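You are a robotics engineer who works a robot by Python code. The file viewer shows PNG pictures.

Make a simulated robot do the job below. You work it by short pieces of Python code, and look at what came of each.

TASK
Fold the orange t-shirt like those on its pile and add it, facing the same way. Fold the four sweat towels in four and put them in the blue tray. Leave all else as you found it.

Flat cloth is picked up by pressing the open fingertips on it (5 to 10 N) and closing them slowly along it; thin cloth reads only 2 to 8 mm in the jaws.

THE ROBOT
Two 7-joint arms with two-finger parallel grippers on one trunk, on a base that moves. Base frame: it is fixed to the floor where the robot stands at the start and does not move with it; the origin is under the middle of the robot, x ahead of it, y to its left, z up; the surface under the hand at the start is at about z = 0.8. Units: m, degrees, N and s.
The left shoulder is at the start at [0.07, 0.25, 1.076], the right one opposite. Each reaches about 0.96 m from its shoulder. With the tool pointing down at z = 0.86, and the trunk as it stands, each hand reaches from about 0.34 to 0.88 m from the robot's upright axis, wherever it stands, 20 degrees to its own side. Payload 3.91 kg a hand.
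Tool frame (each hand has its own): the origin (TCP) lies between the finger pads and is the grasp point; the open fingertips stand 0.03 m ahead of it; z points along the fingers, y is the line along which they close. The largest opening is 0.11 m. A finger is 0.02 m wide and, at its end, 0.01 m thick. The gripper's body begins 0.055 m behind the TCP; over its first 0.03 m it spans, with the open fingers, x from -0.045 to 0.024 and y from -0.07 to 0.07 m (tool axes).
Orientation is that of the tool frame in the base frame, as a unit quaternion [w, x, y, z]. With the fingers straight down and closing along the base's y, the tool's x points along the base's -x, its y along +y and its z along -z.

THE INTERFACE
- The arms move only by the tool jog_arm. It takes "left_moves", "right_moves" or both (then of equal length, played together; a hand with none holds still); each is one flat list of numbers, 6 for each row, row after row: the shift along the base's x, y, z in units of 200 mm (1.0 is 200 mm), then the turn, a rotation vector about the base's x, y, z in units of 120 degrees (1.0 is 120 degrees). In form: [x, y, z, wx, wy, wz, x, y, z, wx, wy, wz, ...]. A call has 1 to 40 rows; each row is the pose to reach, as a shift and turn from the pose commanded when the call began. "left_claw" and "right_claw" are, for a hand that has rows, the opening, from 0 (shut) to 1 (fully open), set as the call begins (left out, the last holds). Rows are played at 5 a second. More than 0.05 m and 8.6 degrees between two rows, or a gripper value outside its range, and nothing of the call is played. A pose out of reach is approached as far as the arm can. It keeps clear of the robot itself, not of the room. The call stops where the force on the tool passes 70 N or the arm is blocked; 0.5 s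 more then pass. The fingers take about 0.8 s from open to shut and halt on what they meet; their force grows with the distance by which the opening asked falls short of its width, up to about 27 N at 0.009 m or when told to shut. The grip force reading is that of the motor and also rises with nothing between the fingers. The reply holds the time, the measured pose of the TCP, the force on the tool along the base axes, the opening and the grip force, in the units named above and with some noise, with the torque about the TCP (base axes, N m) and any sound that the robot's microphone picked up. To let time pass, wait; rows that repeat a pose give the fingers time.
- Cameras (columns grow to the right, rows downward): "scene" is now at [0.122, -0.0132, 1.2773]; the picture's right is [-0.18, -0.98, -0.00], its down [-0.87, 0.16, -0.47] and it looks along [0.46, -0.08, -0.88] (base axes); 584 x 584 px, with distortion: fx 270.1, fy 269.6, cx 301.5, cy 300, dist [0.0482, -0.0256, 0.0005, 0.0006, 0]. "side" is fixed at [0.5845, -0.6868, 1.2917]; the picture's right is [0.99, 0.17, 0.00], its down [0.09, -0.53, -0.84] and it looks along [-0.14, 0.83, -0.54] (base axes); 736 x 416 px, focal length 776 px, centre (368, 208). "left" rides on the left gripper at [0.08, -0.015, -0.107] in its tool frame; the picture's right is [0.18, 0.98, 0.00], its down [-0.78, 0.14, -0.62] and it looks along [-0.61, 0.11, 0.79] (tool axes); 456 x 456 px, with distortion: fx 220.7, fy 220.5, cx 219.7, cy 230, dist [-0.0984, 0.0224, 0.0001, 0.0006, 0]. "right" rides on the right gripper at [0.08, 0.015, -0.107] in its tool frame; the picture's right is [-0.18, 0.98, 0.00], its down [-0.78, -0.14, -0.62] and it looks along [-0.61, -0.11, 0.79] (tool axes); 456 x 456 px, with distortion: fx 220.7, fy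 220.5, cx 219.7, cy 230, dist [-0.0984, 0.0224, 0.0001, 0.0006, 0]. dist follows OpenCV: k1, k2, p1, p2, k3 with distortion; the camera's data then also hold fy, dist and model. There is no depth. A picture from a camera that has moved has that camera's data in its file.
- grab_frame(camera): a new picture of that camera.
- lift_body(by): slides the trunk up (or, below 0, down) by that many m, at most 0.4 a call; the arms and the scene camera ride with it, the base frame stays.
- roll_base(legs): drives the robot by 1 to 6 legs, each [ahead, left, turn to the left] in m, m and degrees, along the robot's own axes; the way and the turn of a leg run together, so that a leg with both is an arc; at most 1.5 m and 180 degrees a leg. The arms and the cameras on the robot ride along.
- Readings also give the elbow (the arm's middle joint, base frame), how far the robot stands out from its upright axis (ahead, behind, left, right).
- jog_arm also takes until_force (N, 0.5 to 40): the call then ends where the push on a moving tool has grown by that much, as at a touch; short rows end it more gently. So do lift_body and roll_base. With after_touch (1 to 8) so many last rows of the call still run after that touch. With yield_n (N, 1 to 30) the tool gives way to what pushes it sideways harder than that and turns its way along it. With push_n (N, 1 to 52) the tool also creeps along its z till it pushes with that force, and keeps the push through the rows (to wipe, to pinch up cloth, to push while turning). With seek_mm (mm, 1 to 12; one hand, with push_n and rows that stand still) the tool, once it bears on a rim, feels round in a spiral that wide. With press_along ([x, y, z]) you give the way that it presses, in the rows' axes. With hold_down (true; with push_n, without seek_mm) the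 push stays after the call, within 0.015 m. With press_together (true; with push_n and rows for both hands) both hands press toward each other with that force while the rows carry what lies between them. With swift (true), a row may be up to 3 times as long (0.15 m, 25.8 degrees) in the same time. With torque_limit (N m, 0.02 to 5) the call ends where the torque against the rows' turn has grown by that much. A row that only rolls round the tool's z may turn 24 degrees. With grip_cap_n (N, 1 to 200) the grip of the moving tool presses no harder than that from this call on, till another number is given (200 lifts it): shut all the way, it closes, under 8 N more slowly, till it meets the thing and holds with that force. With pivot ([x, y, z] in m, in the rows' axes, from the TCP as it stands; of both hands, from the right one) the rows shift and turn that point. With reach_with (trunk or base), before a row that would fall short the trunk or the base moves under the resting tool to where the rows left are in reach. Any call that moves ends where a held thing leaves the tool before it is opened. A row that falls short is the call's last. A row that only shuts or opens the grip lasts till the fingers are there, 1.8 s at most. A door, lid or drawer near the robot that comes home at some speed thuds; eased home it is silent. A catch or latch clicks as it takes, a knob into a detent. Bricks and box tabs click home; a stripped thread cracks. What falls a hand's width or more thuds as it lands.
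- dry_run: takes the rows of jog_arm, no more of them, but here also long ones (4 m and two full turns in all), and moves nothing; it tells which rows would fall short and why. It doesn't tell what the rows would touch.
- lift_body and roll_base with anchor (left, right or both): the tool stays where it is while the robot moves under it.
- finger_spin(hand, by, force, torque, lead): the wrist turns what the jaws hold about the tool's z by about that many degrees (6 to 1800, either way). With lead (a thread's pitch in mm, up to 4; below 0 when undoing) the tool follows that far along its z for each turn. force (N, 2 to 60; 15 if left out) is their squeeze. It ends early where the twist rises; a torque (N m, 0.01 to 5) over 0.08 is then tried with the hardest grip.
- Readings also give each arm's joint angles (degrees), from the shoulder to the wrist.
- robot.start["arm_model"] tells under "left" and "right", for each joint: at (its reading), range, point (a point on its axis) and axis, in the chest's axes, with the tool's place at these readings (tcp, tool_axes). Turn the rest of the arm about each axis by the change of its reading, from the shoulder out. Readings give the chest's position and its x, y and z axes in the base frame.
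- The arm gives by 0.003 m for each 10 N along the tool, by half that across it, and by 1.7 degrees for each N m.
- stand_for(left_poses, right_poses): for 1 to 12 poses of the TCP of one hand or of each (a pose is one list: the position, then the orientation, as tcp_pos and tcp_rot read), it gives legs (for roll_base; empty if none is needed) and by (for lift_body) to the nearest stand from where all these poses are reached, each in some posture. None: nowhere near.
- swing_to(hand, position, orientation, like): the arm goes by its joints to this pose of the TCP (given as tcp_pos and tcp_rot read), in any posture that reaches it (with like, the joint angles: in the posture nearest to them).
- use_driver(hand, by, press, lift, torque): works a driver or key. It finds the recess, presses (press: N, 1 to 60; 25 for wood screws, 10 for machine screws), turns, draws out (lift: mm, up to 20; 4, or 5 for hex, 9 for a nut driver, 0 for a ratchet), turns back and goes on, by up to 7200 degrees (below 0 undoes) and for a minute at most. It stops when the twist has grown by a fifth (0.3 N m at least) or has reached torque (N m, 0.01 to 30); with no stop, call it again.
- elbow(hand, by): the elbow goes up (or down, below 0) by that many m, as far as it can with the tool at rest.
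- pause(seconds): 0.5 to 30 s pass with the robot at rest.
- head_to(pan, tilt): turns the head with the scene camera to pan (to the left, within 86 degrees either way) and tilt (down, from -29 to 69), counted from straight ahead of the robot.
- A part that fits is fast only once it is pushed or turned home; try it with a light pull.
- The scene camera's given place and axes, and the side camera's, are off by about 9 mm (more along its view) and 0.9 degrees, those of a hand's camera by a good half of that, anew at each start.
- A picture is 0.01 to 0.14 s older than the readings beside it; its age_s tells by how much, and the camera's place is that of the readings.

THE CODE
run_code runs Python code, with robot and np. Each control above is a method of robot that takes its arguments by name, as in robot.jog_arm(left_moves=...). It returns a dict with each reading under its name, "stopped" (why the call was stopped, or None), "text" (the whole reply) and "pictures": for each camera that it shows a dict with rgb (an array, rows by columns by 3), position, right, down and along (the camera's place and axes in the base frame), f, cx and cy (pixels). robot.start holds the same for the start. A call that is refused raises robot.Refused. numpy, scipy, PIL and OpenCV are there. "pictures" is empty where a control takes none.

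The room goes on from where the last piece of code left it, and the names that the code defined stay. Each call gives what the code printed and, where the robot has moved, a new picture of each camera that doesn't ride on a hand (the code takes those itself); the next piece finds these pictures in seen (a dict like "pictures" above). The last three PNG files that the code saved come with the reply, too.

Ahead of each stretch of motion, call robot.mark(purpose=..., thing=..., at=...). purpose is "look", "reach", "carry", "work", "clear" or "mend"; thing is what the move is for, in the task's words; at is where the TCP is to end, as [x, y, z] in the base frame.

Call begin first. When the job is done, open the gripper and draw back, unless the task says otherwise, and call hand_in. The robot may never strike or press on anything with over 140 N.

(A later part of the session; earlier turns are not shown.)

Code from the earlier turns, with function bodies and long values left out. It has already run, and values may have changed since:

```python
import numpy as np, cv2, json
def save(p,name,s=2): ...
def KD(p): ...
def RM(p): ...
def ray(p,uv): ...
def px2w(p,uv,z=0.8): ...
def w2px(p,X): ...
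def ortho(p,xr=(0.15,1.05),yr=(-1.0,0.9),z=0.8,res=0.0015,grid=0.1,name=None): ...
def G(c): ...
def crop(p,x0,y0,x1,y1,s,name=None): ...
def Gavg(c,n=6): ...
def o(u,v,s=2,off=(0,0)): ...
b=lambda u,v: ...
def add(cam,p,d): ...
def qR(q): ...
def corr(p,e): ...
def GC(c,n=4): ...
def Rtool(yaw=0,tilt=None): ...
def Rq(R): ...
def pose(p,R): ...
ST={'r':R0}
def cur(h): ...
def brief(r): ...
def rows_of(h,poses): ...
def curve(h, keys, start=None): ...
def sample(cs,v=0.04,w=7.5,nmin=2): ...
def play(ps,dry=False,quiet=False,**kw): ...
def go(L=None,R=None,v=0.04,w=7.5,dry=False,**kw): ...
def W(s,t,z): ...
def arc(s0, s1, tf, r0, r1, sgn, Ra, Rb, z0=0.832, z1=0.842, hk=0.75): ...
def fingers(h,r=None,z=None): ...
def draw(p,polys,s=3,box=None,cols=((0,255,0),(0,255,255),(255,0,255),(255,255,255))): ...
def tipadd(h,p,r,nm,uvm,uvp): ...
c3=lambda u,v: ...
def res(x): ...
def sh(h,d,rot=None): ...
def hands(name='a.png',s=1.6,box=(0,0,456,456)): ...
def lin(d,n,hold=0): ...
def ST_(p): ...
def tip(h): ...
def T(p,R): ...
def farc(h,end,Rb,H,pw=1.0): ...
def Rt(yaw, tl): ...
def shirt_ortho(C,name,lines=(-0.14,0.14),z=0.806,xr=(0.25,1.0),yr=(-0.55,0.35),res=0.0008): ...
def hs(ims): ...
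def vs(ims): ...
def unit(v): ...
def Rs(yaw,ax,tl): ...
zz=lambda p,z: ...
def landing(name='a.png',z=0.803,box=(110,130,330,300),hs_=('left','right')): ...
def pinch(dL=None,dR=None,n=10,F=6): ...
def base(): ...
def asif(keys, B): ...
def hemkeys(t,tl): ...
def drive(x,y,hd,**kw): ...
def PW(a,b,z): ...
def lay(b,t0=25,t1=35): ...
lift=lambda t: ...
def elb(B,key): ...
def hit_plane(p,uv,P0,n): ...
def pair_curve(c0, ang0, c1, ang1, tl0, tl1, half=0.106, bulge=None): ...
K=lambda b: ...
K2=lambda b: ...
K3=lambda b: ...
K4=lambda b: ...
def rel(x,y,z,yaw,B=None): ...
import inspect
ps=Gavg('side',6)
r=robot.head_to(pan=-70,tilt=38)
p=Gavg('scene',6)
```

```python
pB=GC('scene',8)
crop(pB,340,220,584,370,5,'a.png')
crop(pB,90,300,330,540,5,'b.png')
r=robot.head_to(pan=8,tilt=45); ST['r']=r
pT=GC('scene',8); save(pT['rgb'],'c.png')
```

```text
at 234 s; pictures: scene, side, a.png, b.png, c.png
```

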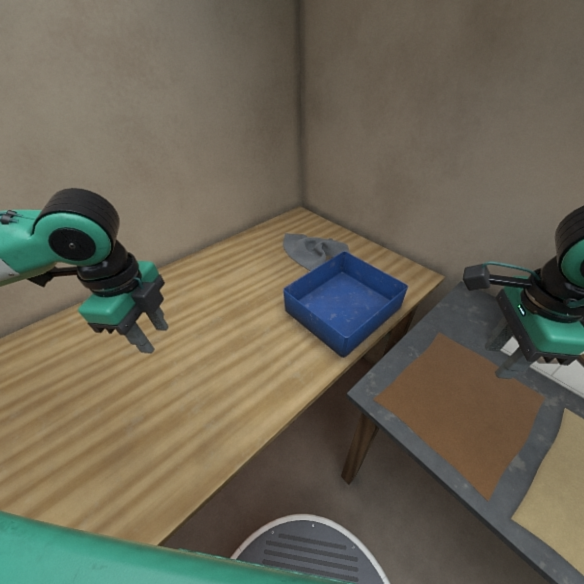

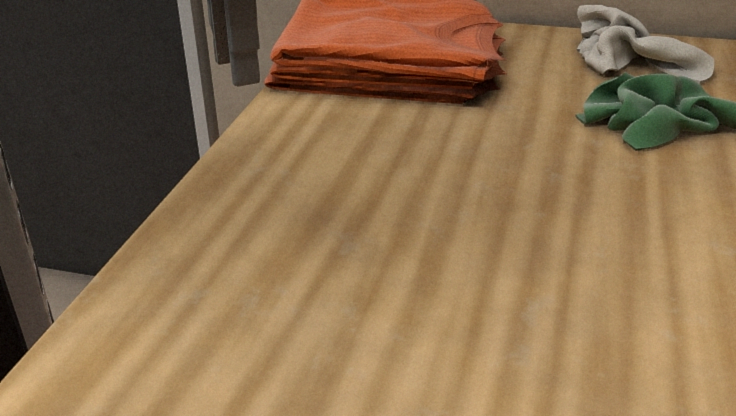

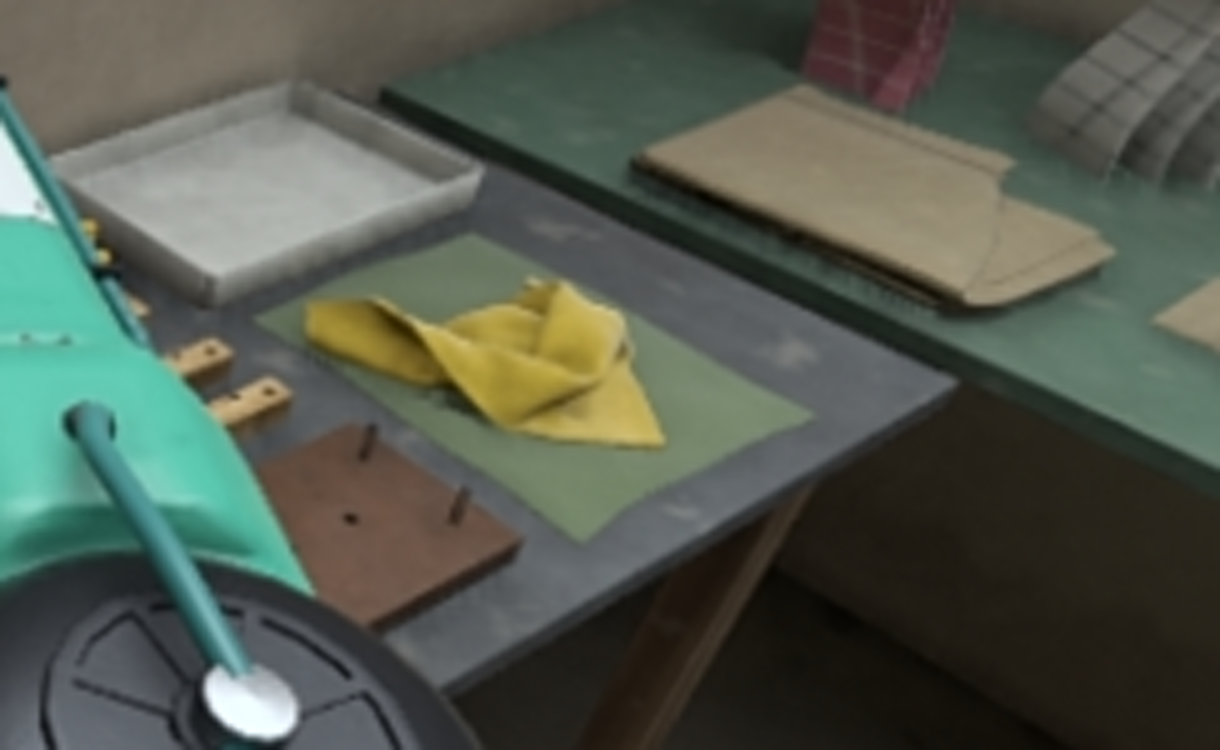

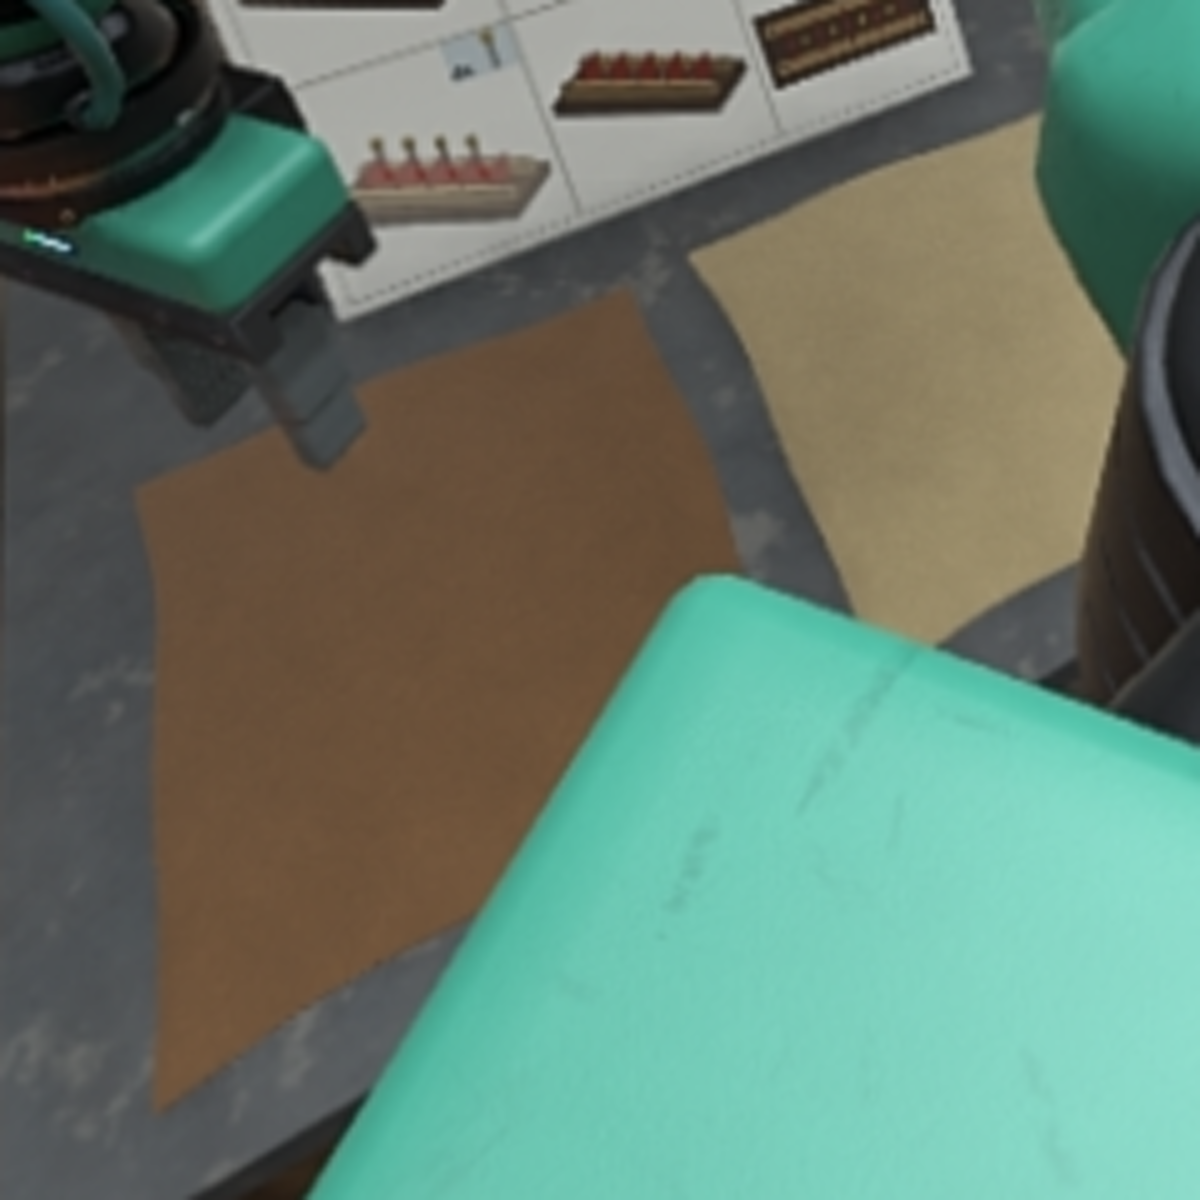

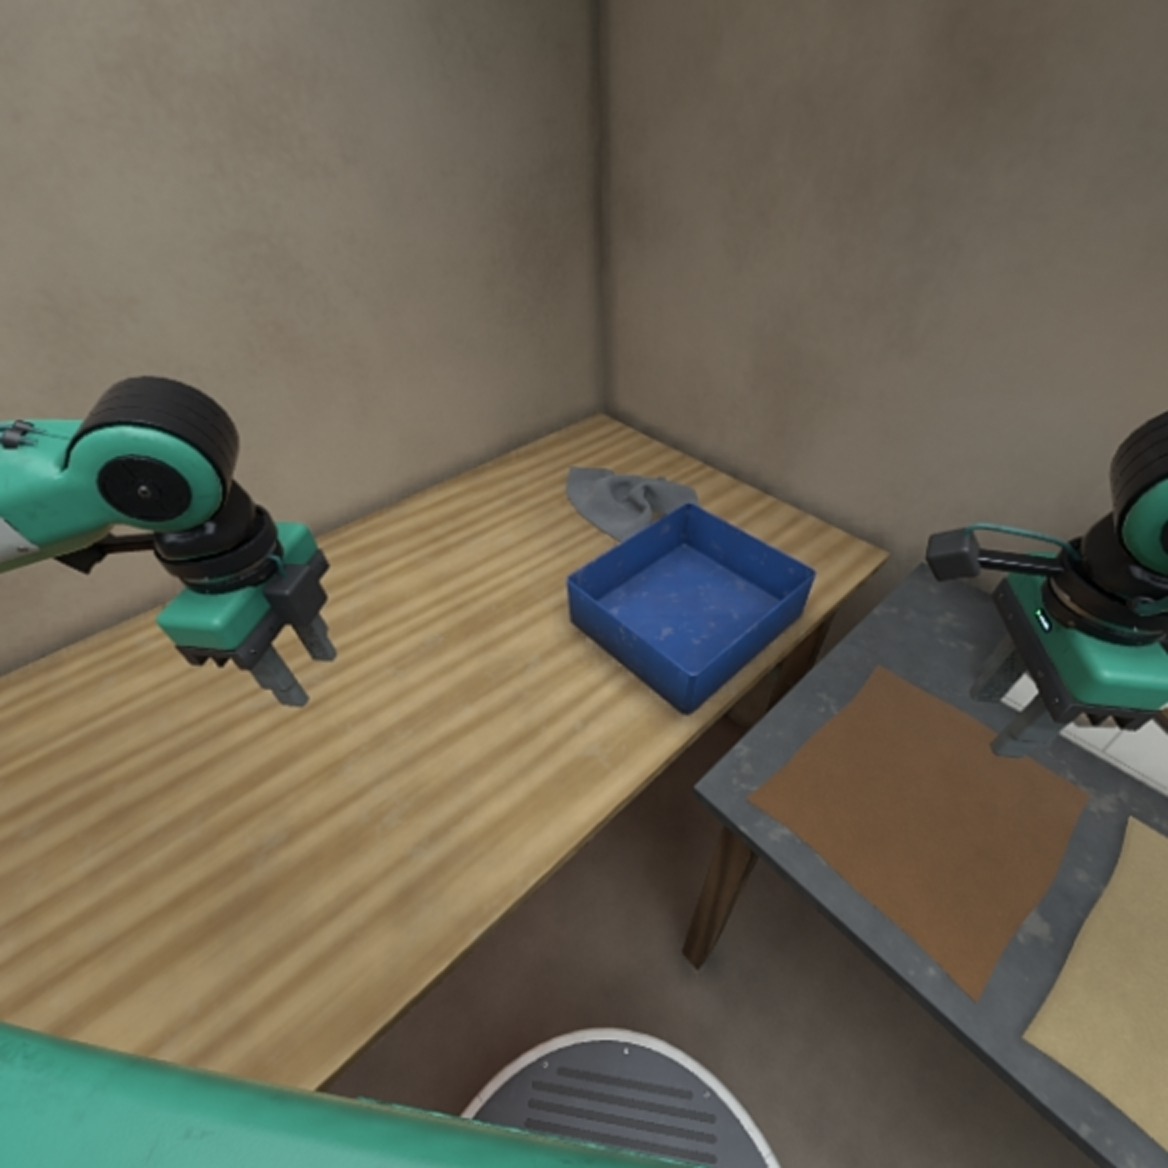

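```python
pr=Gavg('right',8); save(pr['rgb'],'a.png',2.5)
crop(pT,260,215,380,295,10,'b.png')
crop(pT,360,320,584,584,4.5,'c.png')
```

```text
at 234 s; pictures: a.png, b.png, c.png
```

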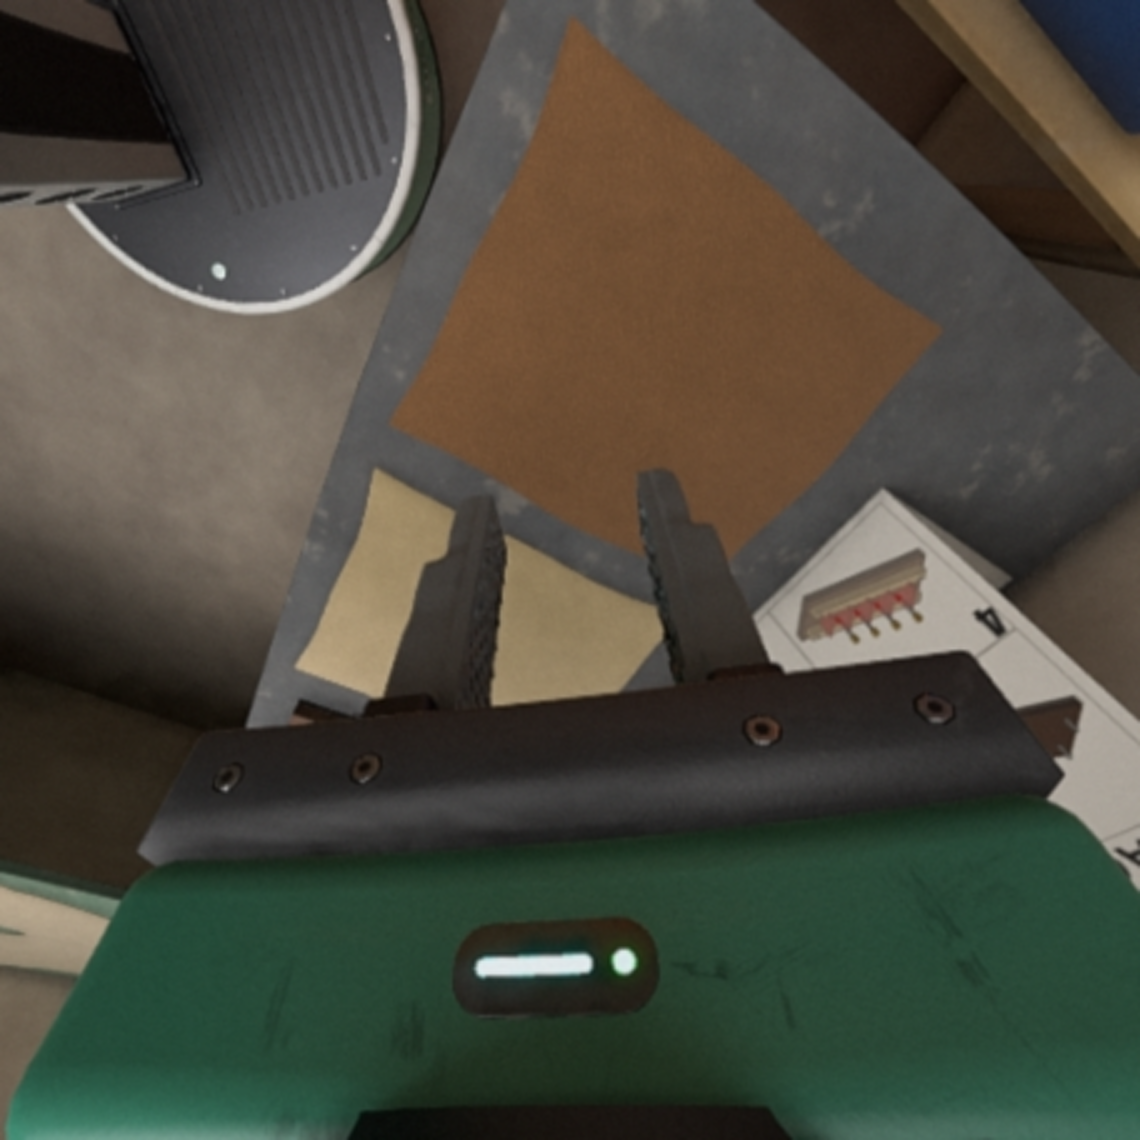

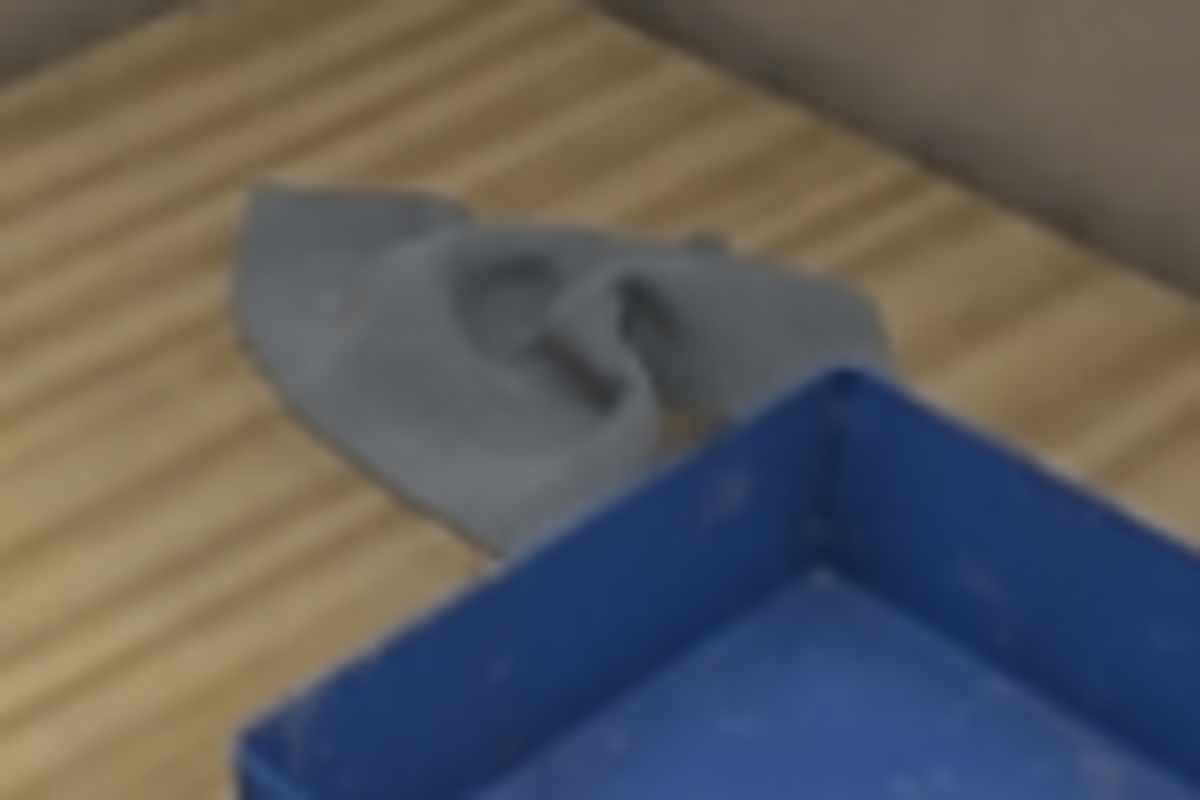

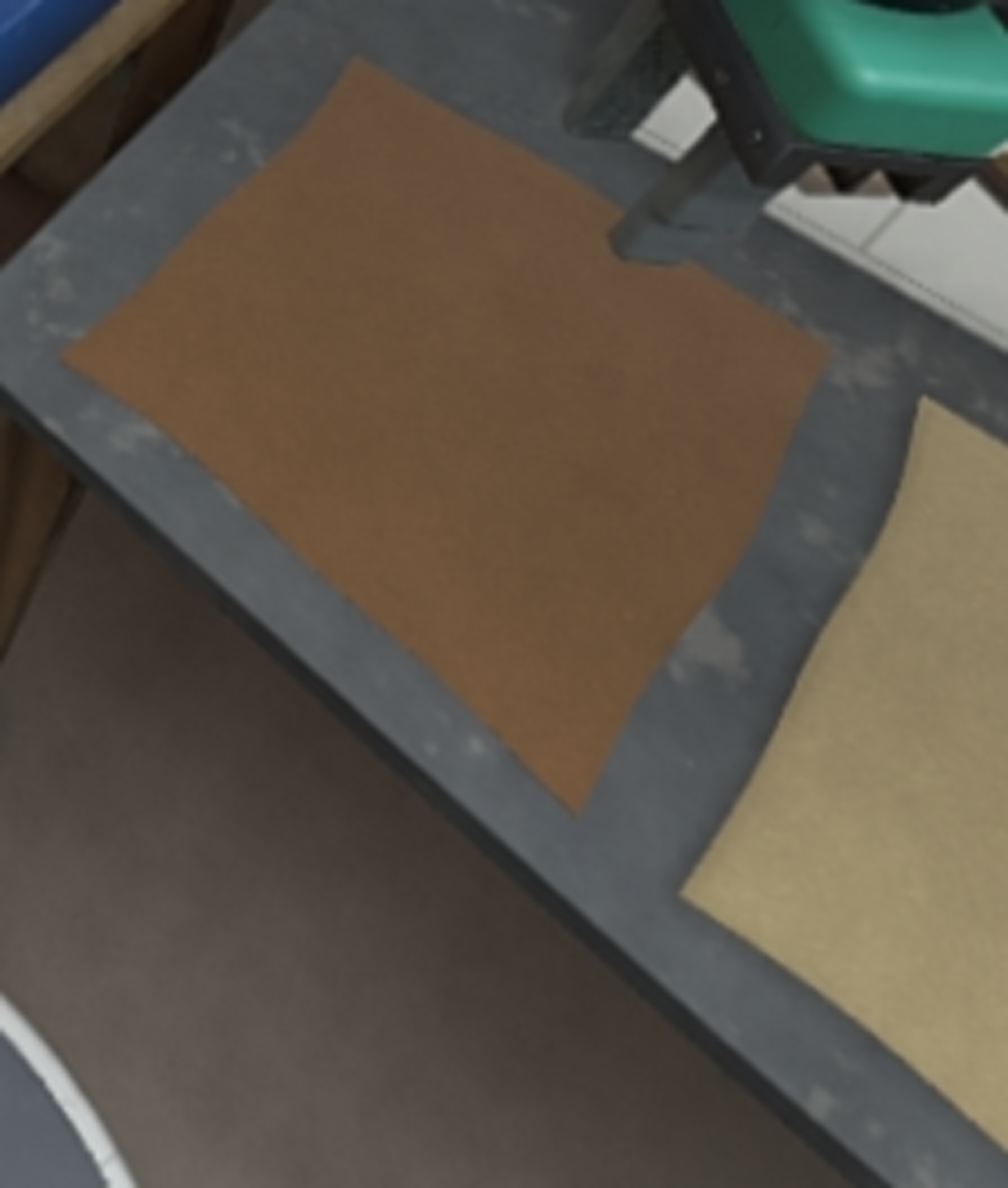

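```python
robot.mark(purpose="look", thing="sweat towels", at=[-0.43,-0.33,1.08])
r=drive(-0.12,0.04,-105)
r=robot.head_to(pan=-80,tilt=28); ST['r']=r; brief(r)
pK=GC('scene',8); save(pK['rgb'],'a.png',2.4)
```

```text
t 236.7 stopped: None | base [-0.1204, 0.0424, -103.7] chest [-0.1213, 0.0369, 1.2085]
  left [0.0841, -0.4225, 1.0791] z [ 0.  0. -1.] y [-0.23 -0.97 -0.  ] F [0.3, -0.2, -0.5] w 0.0382 gf 0.1 q [93.3, 72.1, -81.9, 134.0, 98.7, -97.5, -27.2] el [0.4351, -0.3148, 1.2191]
  right [-0.4747, -0.3096, 1.0803] z [-0.  0. -1.] y [-0.23 -0.97  0.  ] F [0.0, -0.6, -0.1] w 0.0382 gf 0.1 q [97.1, 62.9, -86.6, 131.2, -81.3, 95.2, -21.6] el [-0.765, -0.08, 1.2339]
t 238.7 stopped: None | base [-0.1203, 0.0424, -103.6] chest [-0.1217, 0.0371, 1.2085]
  left [0.0841, -0.4221, 1.0793] z [ 0.  0. -1.] y [-0.23 -0.97 -0.  ] F [0.3, -0.2, -0.6] w 0.0382 gf 0.0 q [93.3, 72.1, -81.9, 134.0, 98.7, -97.5, -27.2] el [0.4349, -0.3141, 1.2191]
  right [-0.4749, -0.3096, 1.0803] z [-0.  0. -1.] y [-0.23 -0.97  0.  ] F [-0.4, -0.5, 0.0] w 0.0382 gf 0.0 q [97.1, 63.0, -86.6, 131.2, -81.2, 95.2, -21.6] el [-0.765, -0.081, 1.234]
at 239 s; pictures: scene, side, a.png
```

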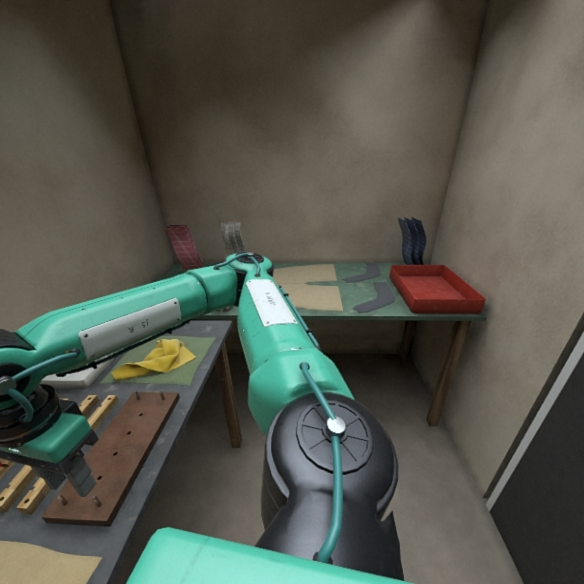

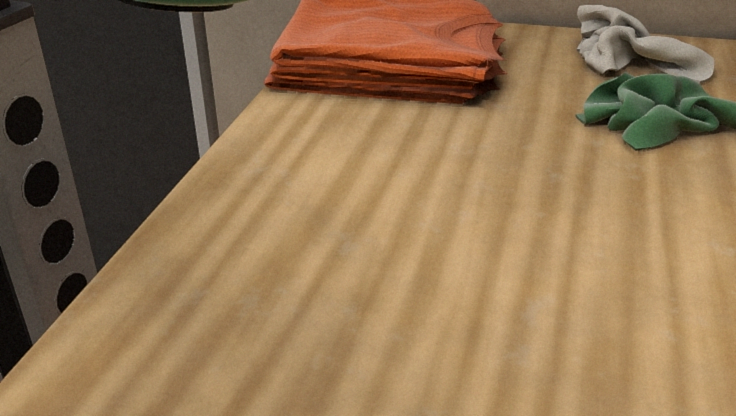

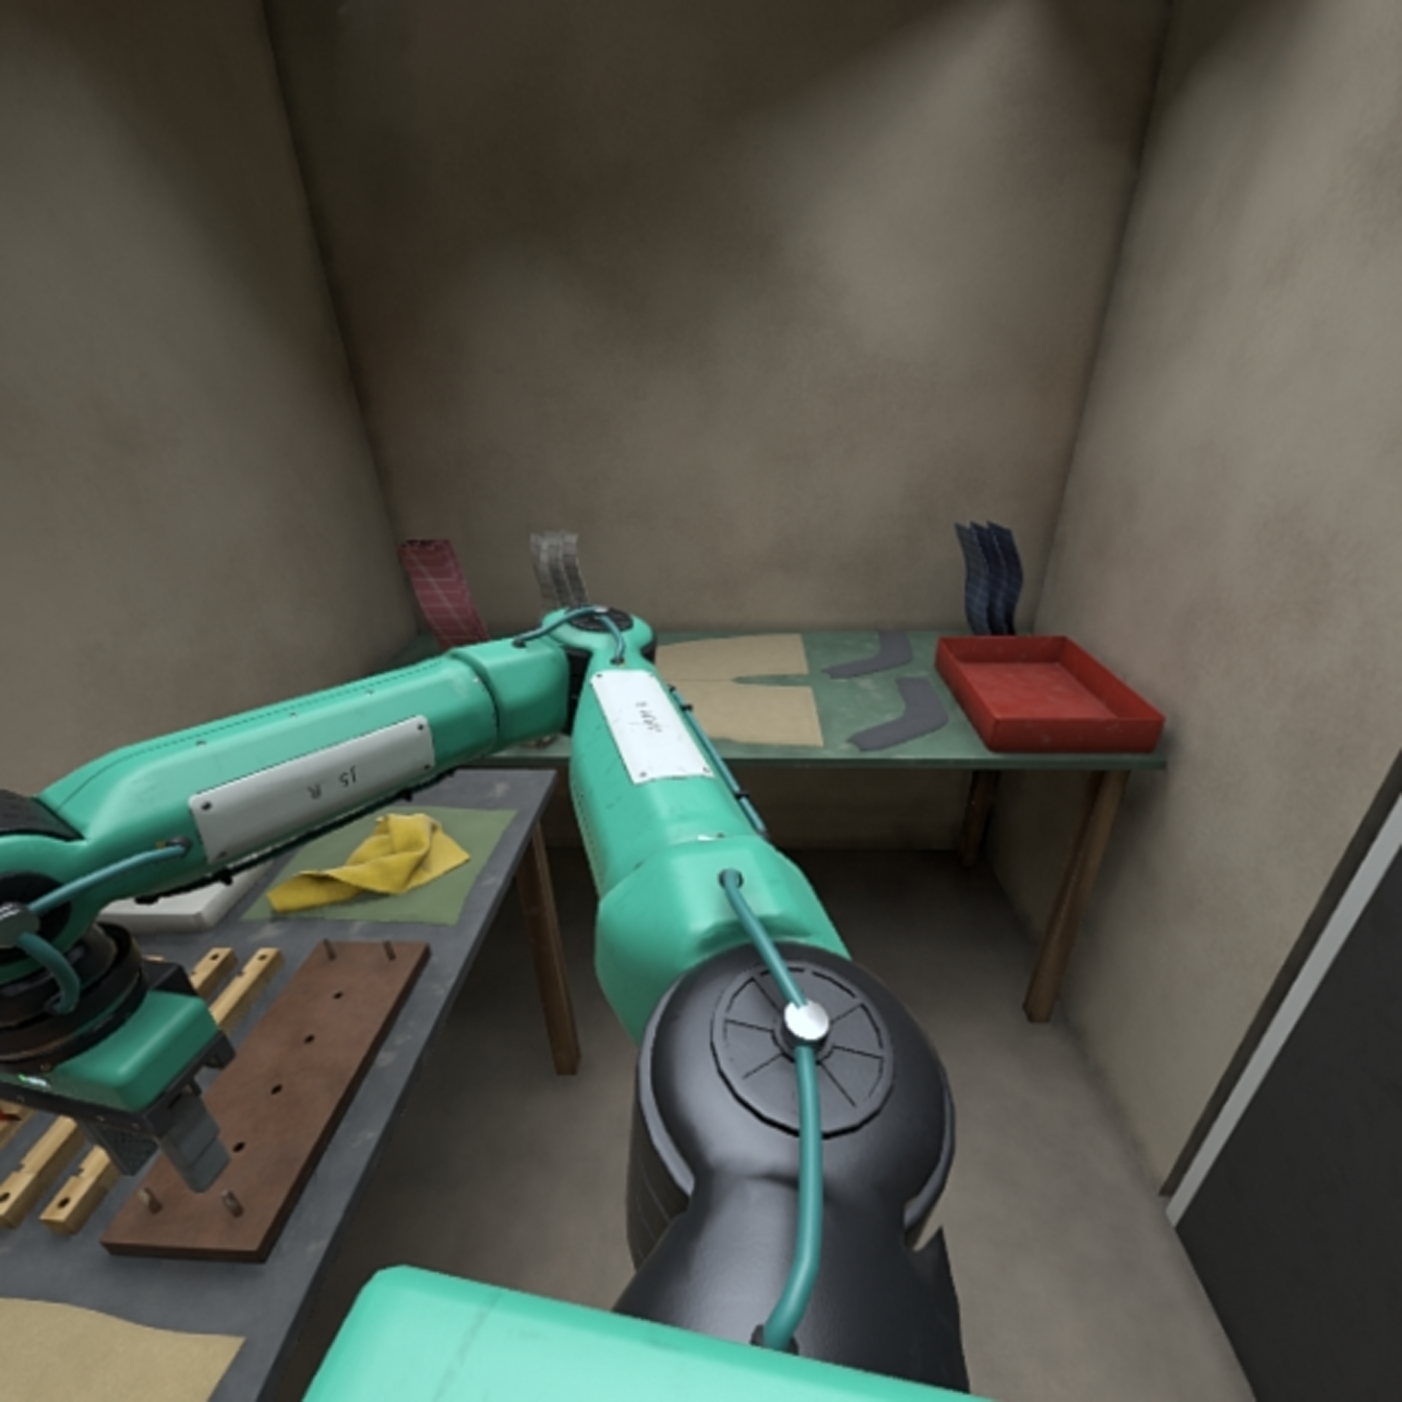

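```python
pl=GC('left',12); pr=GC('right',12)
save(hs([pl['rgb'],pr['rgb']]),'a.png',1.9)
ps=Gavg('side',16); crop(ps,560,0,736,160,8,'b.png')
crop(pK,95,320,235,400,10,'c.png')
```

```text
at 239 s; pictures: a.png, b.png, c.png
```

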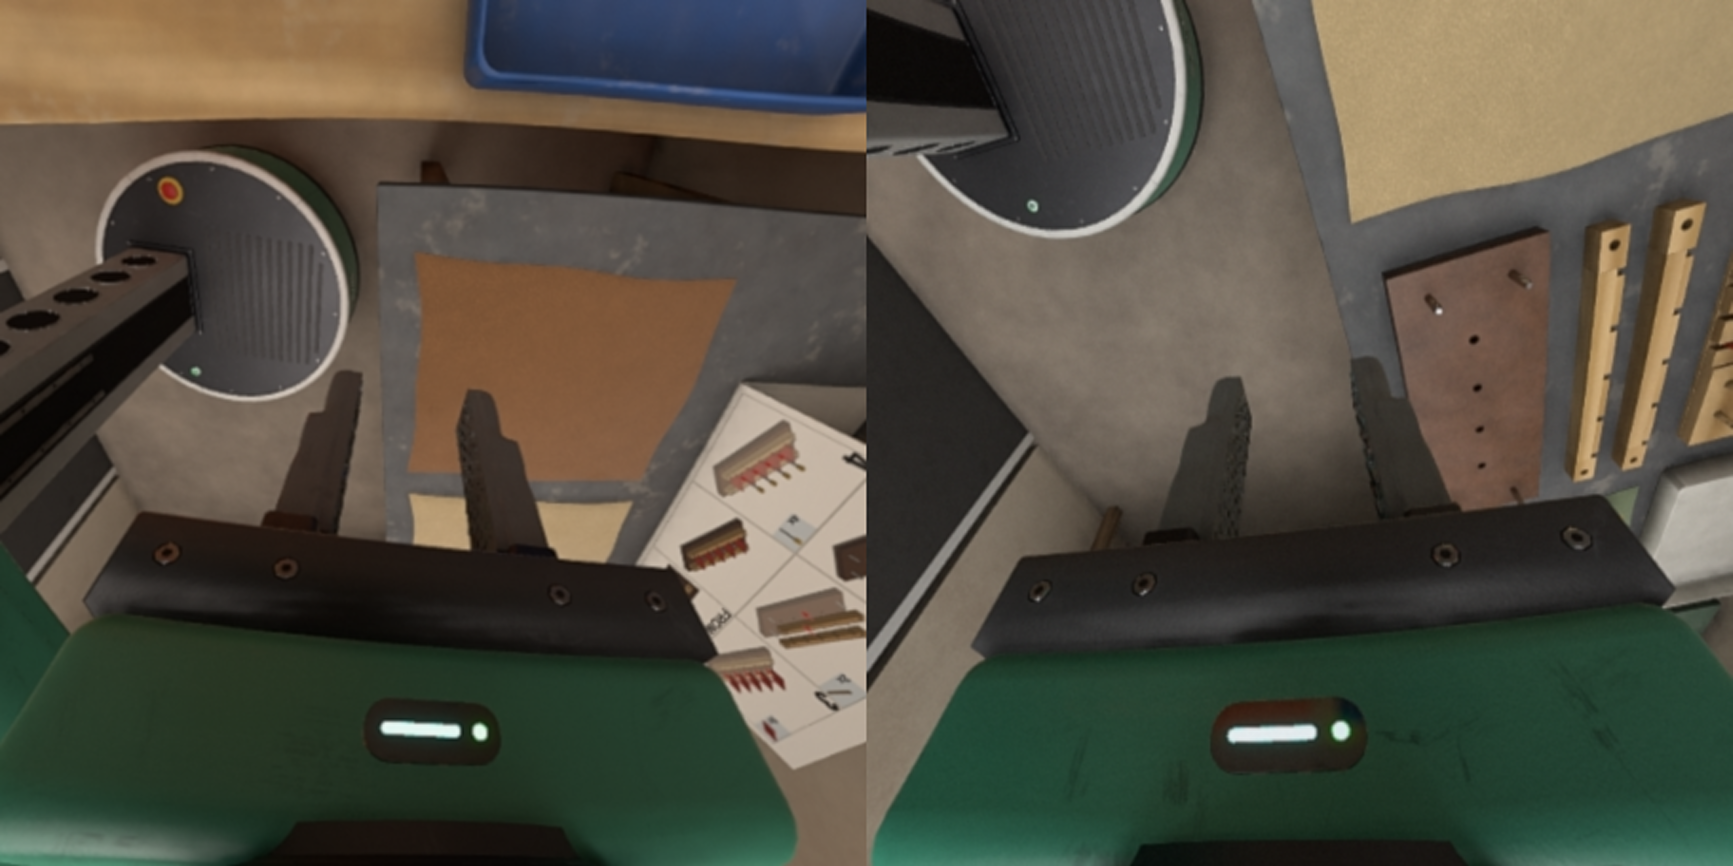

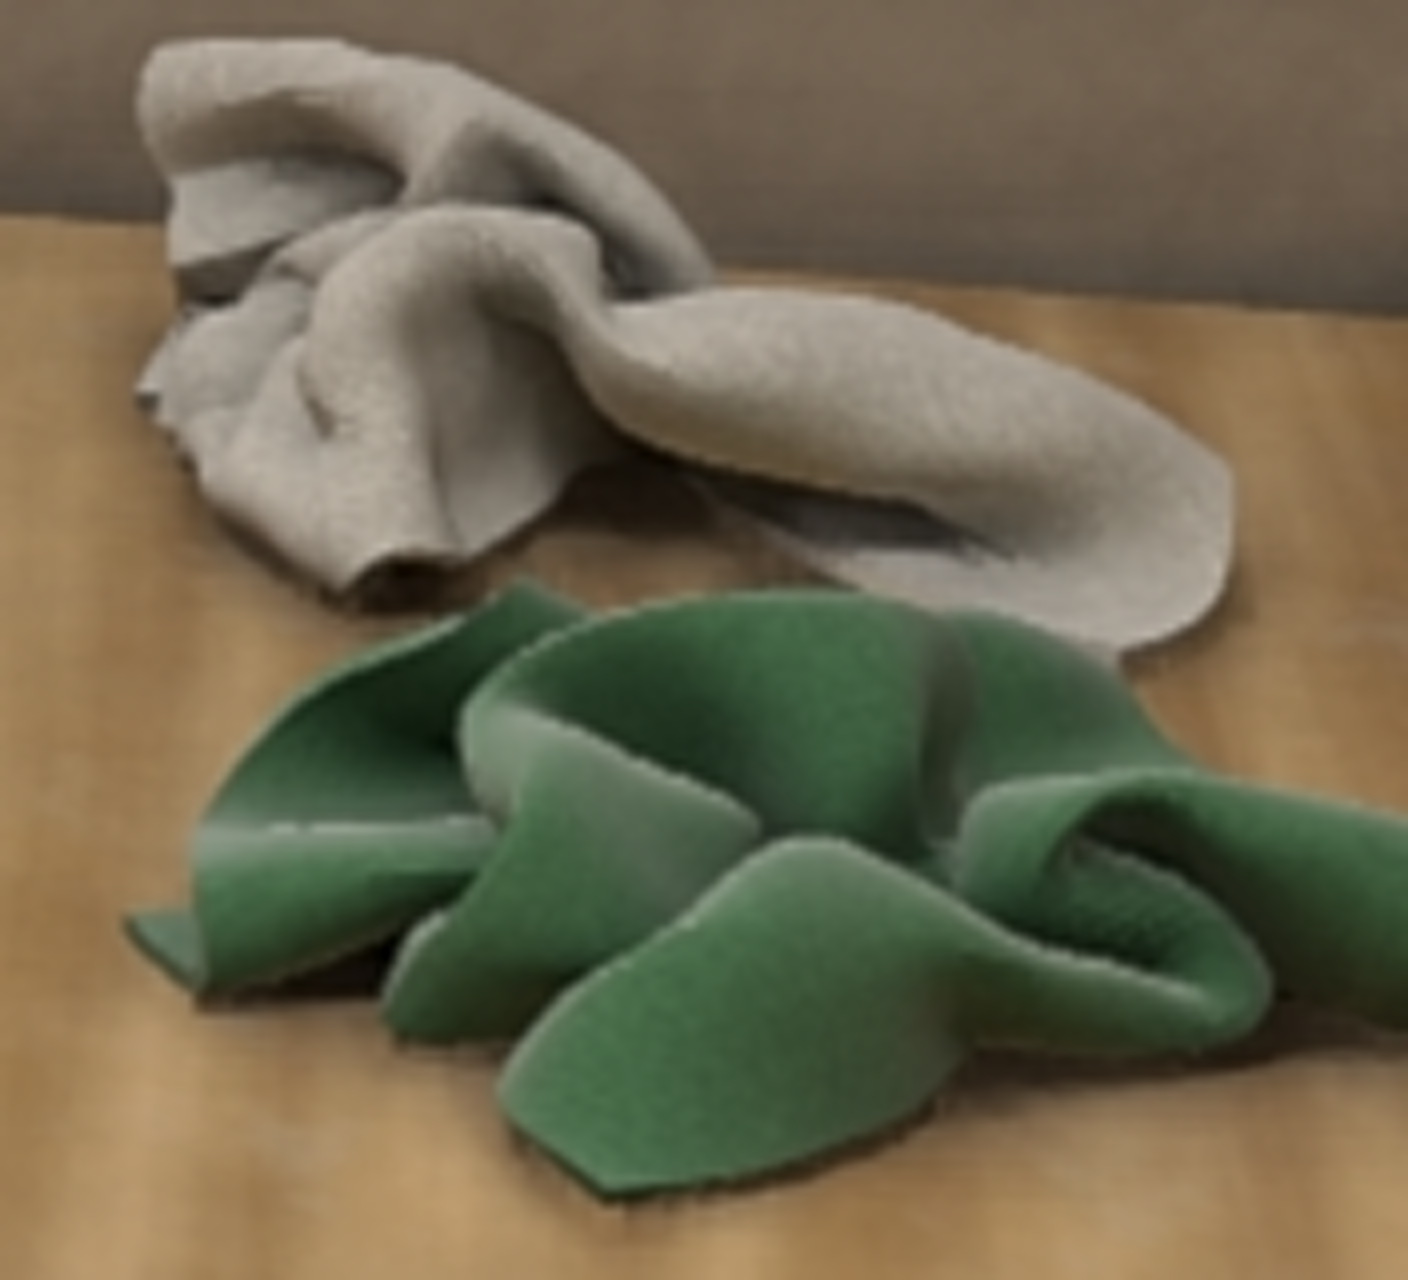

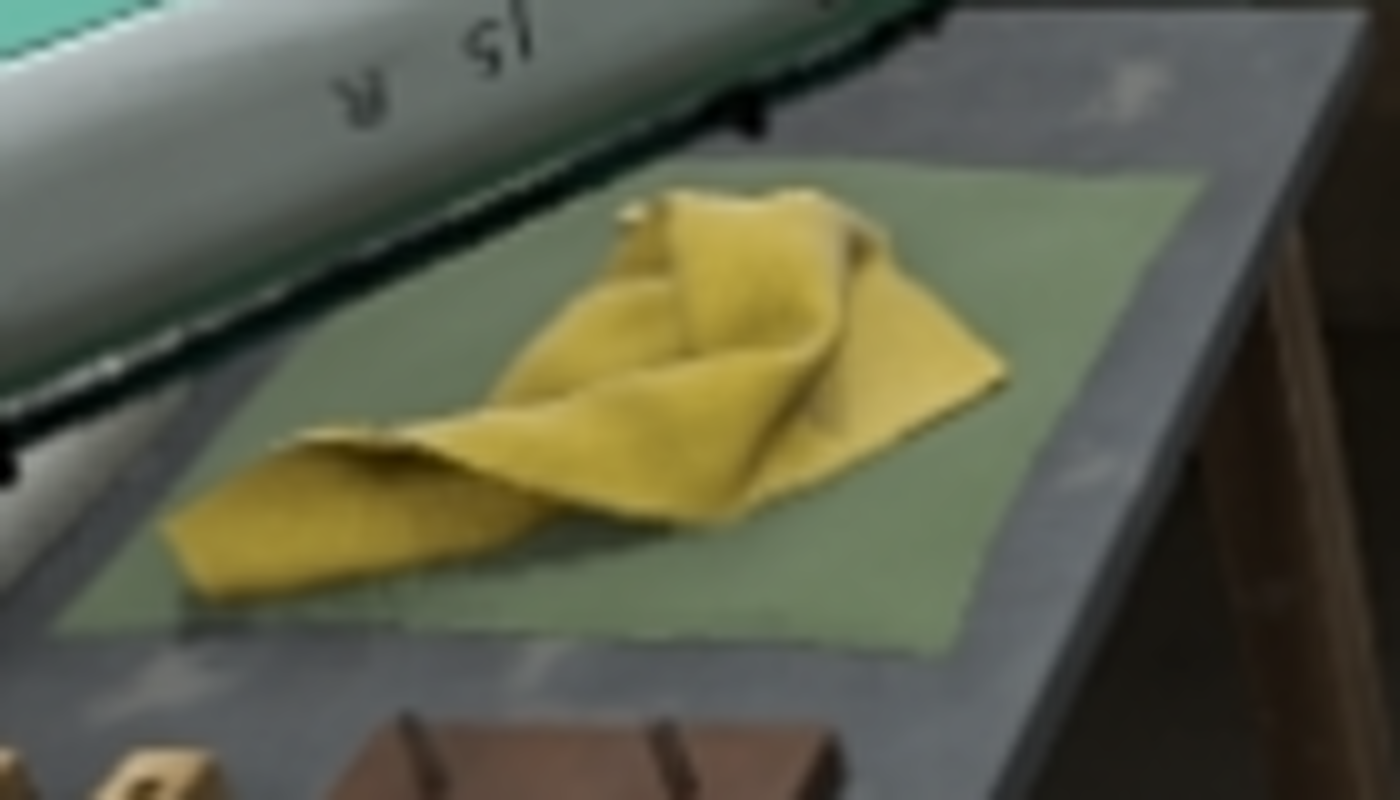

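```python
s=robot.start
print(s.keys())
print(s['text'][:1500])
pp=s['pictures']; print(pp.keys())
save(pp['side']['rgb'],'a.png',2)
save(pp['scene']['rgb'],'b.png',2)
```

```text
dict_keys(['stopped', 'text', 't', 'left_tcp_pos', 'left_tcp_rot', 'left_ft_force', 'left_torque', 'left_grip_width', 'left_finger_force', 'left_joint angles', 'left_elbow', 'right_tcp_pos', 'right_tcp_rot', 'right_ft_force', 'right_torque', 'right_grip_width', 'right_finger_force', 'right_joint angles', 'right_elbow', 'trunk travel left (down, up)', 'robot x, y, heading', 'stands out', 'chest position', 'chest axes', 'head pan, tilt', 'pictures', 'arm_model'])
t: 0.0
left_tcp_pos: [0.6057, 0.0926, 0.9678]
left_tcp_rot: [0.001, -0.002, 1.0, 0.003]
left_ft_force: [0.0, 0.0, 0.0]
left_torque: [0.0, 0.0, 0.0]
left_grip_width: 0.11
left_finger_force: 0.1
left_joint angles: [95.6, 27.6, -85.6, 92.4, 95.0, -96.9, 65.5]
left_elbow: [0.4321, 0.4179, 1.1131]
right_tcp_pos: [0.44, -0.327, 0.9441]
right_tcp_rot: [-0.004, -0.003, 1.0, 0.002]
right_ft_force: [0.0, 0.0, 0.0]
right_torque: [0.0, 0.0, 0.0]
right_grip_width: 0.11
right_finger_force: 0.1
right_joint angles: [91.1, 70.7, -80.9, 126.7, -83.3, 98.0, -123.9]
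right_elbow: [0.221, -0.621, 1.0819]
trunk travel left (down, up): [-0.511, 0.429]
robot x, y, heading: [0.0001, -0.0006, -0.0]
stands out: [0.66, 0.29, 0.49, 0.7]
chest position: [0.0019, -0.0006, 1.0764]
chest axes: [[1.0, 0.0, -0.0018], [0.0, 1.0, 0.0005], [0.0018, -0.0005, 1.0]]
head pan, tilt: [-10.3, 61.7]
dict_keys(['scene', 'right', 'left', 'side'])
at 239 s; pictures: a.png, b.png
```

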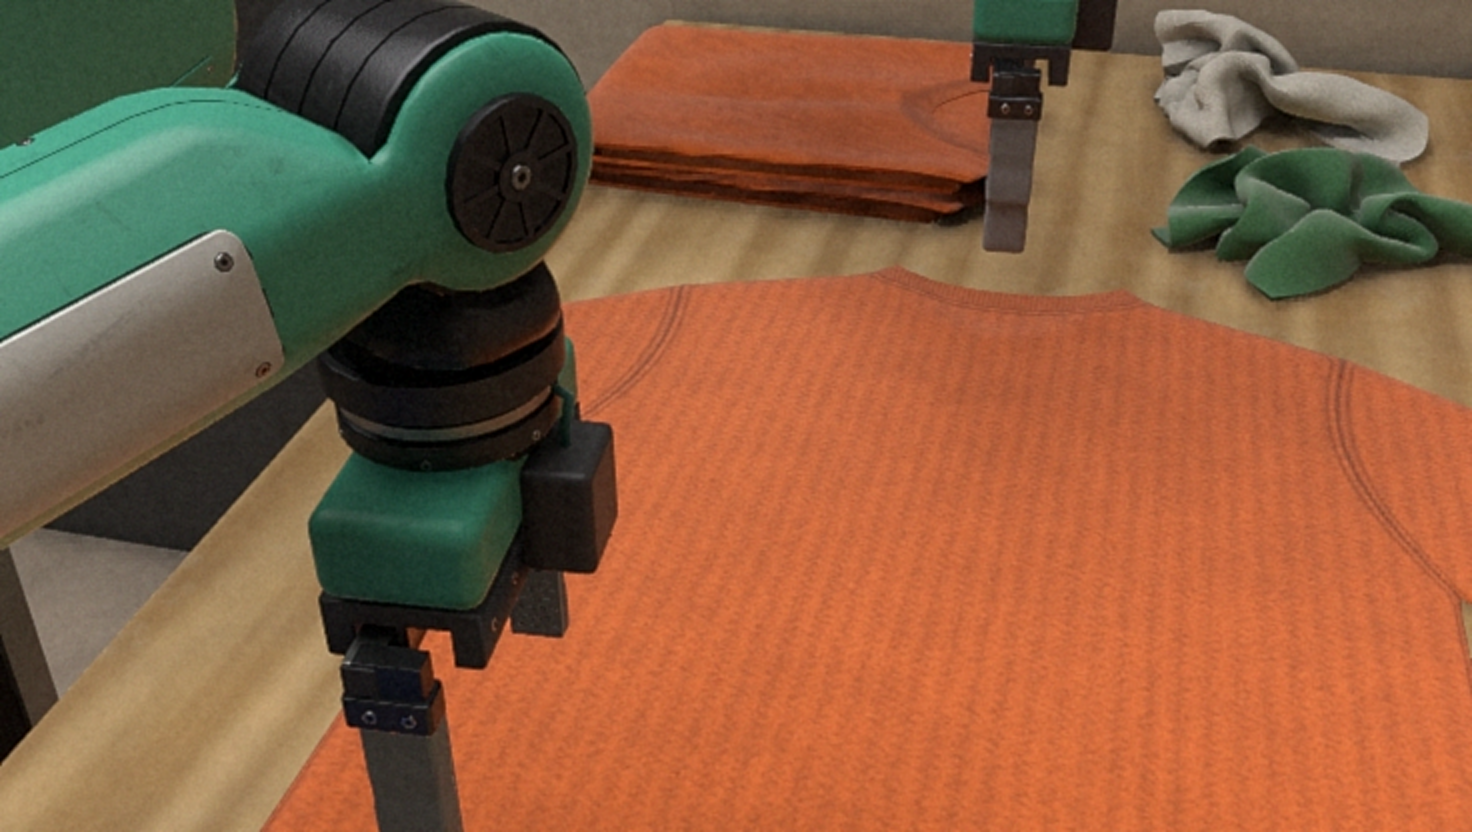

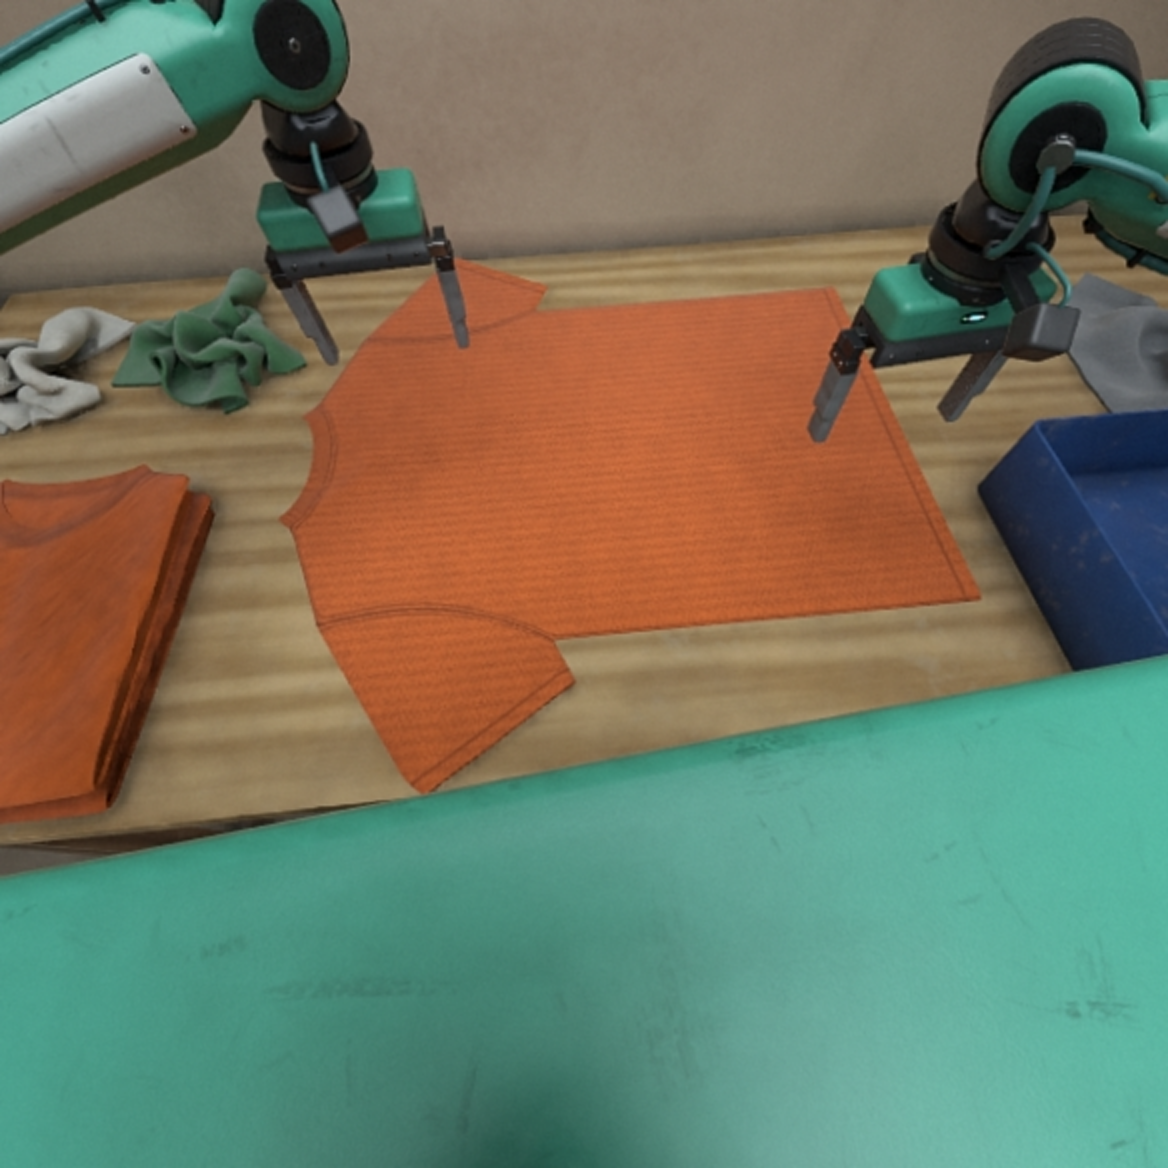

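```python
import cv2
a=pp['side']['rgb'].astype(float)[0:160,560:736]; b=ps['rgb'].astype(float)[0:160,560:736]
a=a*b.mean((0,1))/a.mean((0,1))
d=np.clip(np.abs(cv2.GaussianBlur(a,(0,0),0.7)-cv2.GaussianBlur(b,(0,0),0.7))*8,0,255).astype(np.uint8)
save(d,'a.png',6)
def enh(im,k=4):
    f=im.astype(float); m=cv2.GaussianBlur(f,(0,0),8); return np.clip(m+(f-m)*k,0,255).astype(np.uint8)
save(enh(pr['rgb'][0:130,220:456]),'b.png',6)
save(enh(pl['rgb'][120:270,200:400]),'c.png',6)
```

```text
at 239 s; pictures: a.png, b.png, c.png
```

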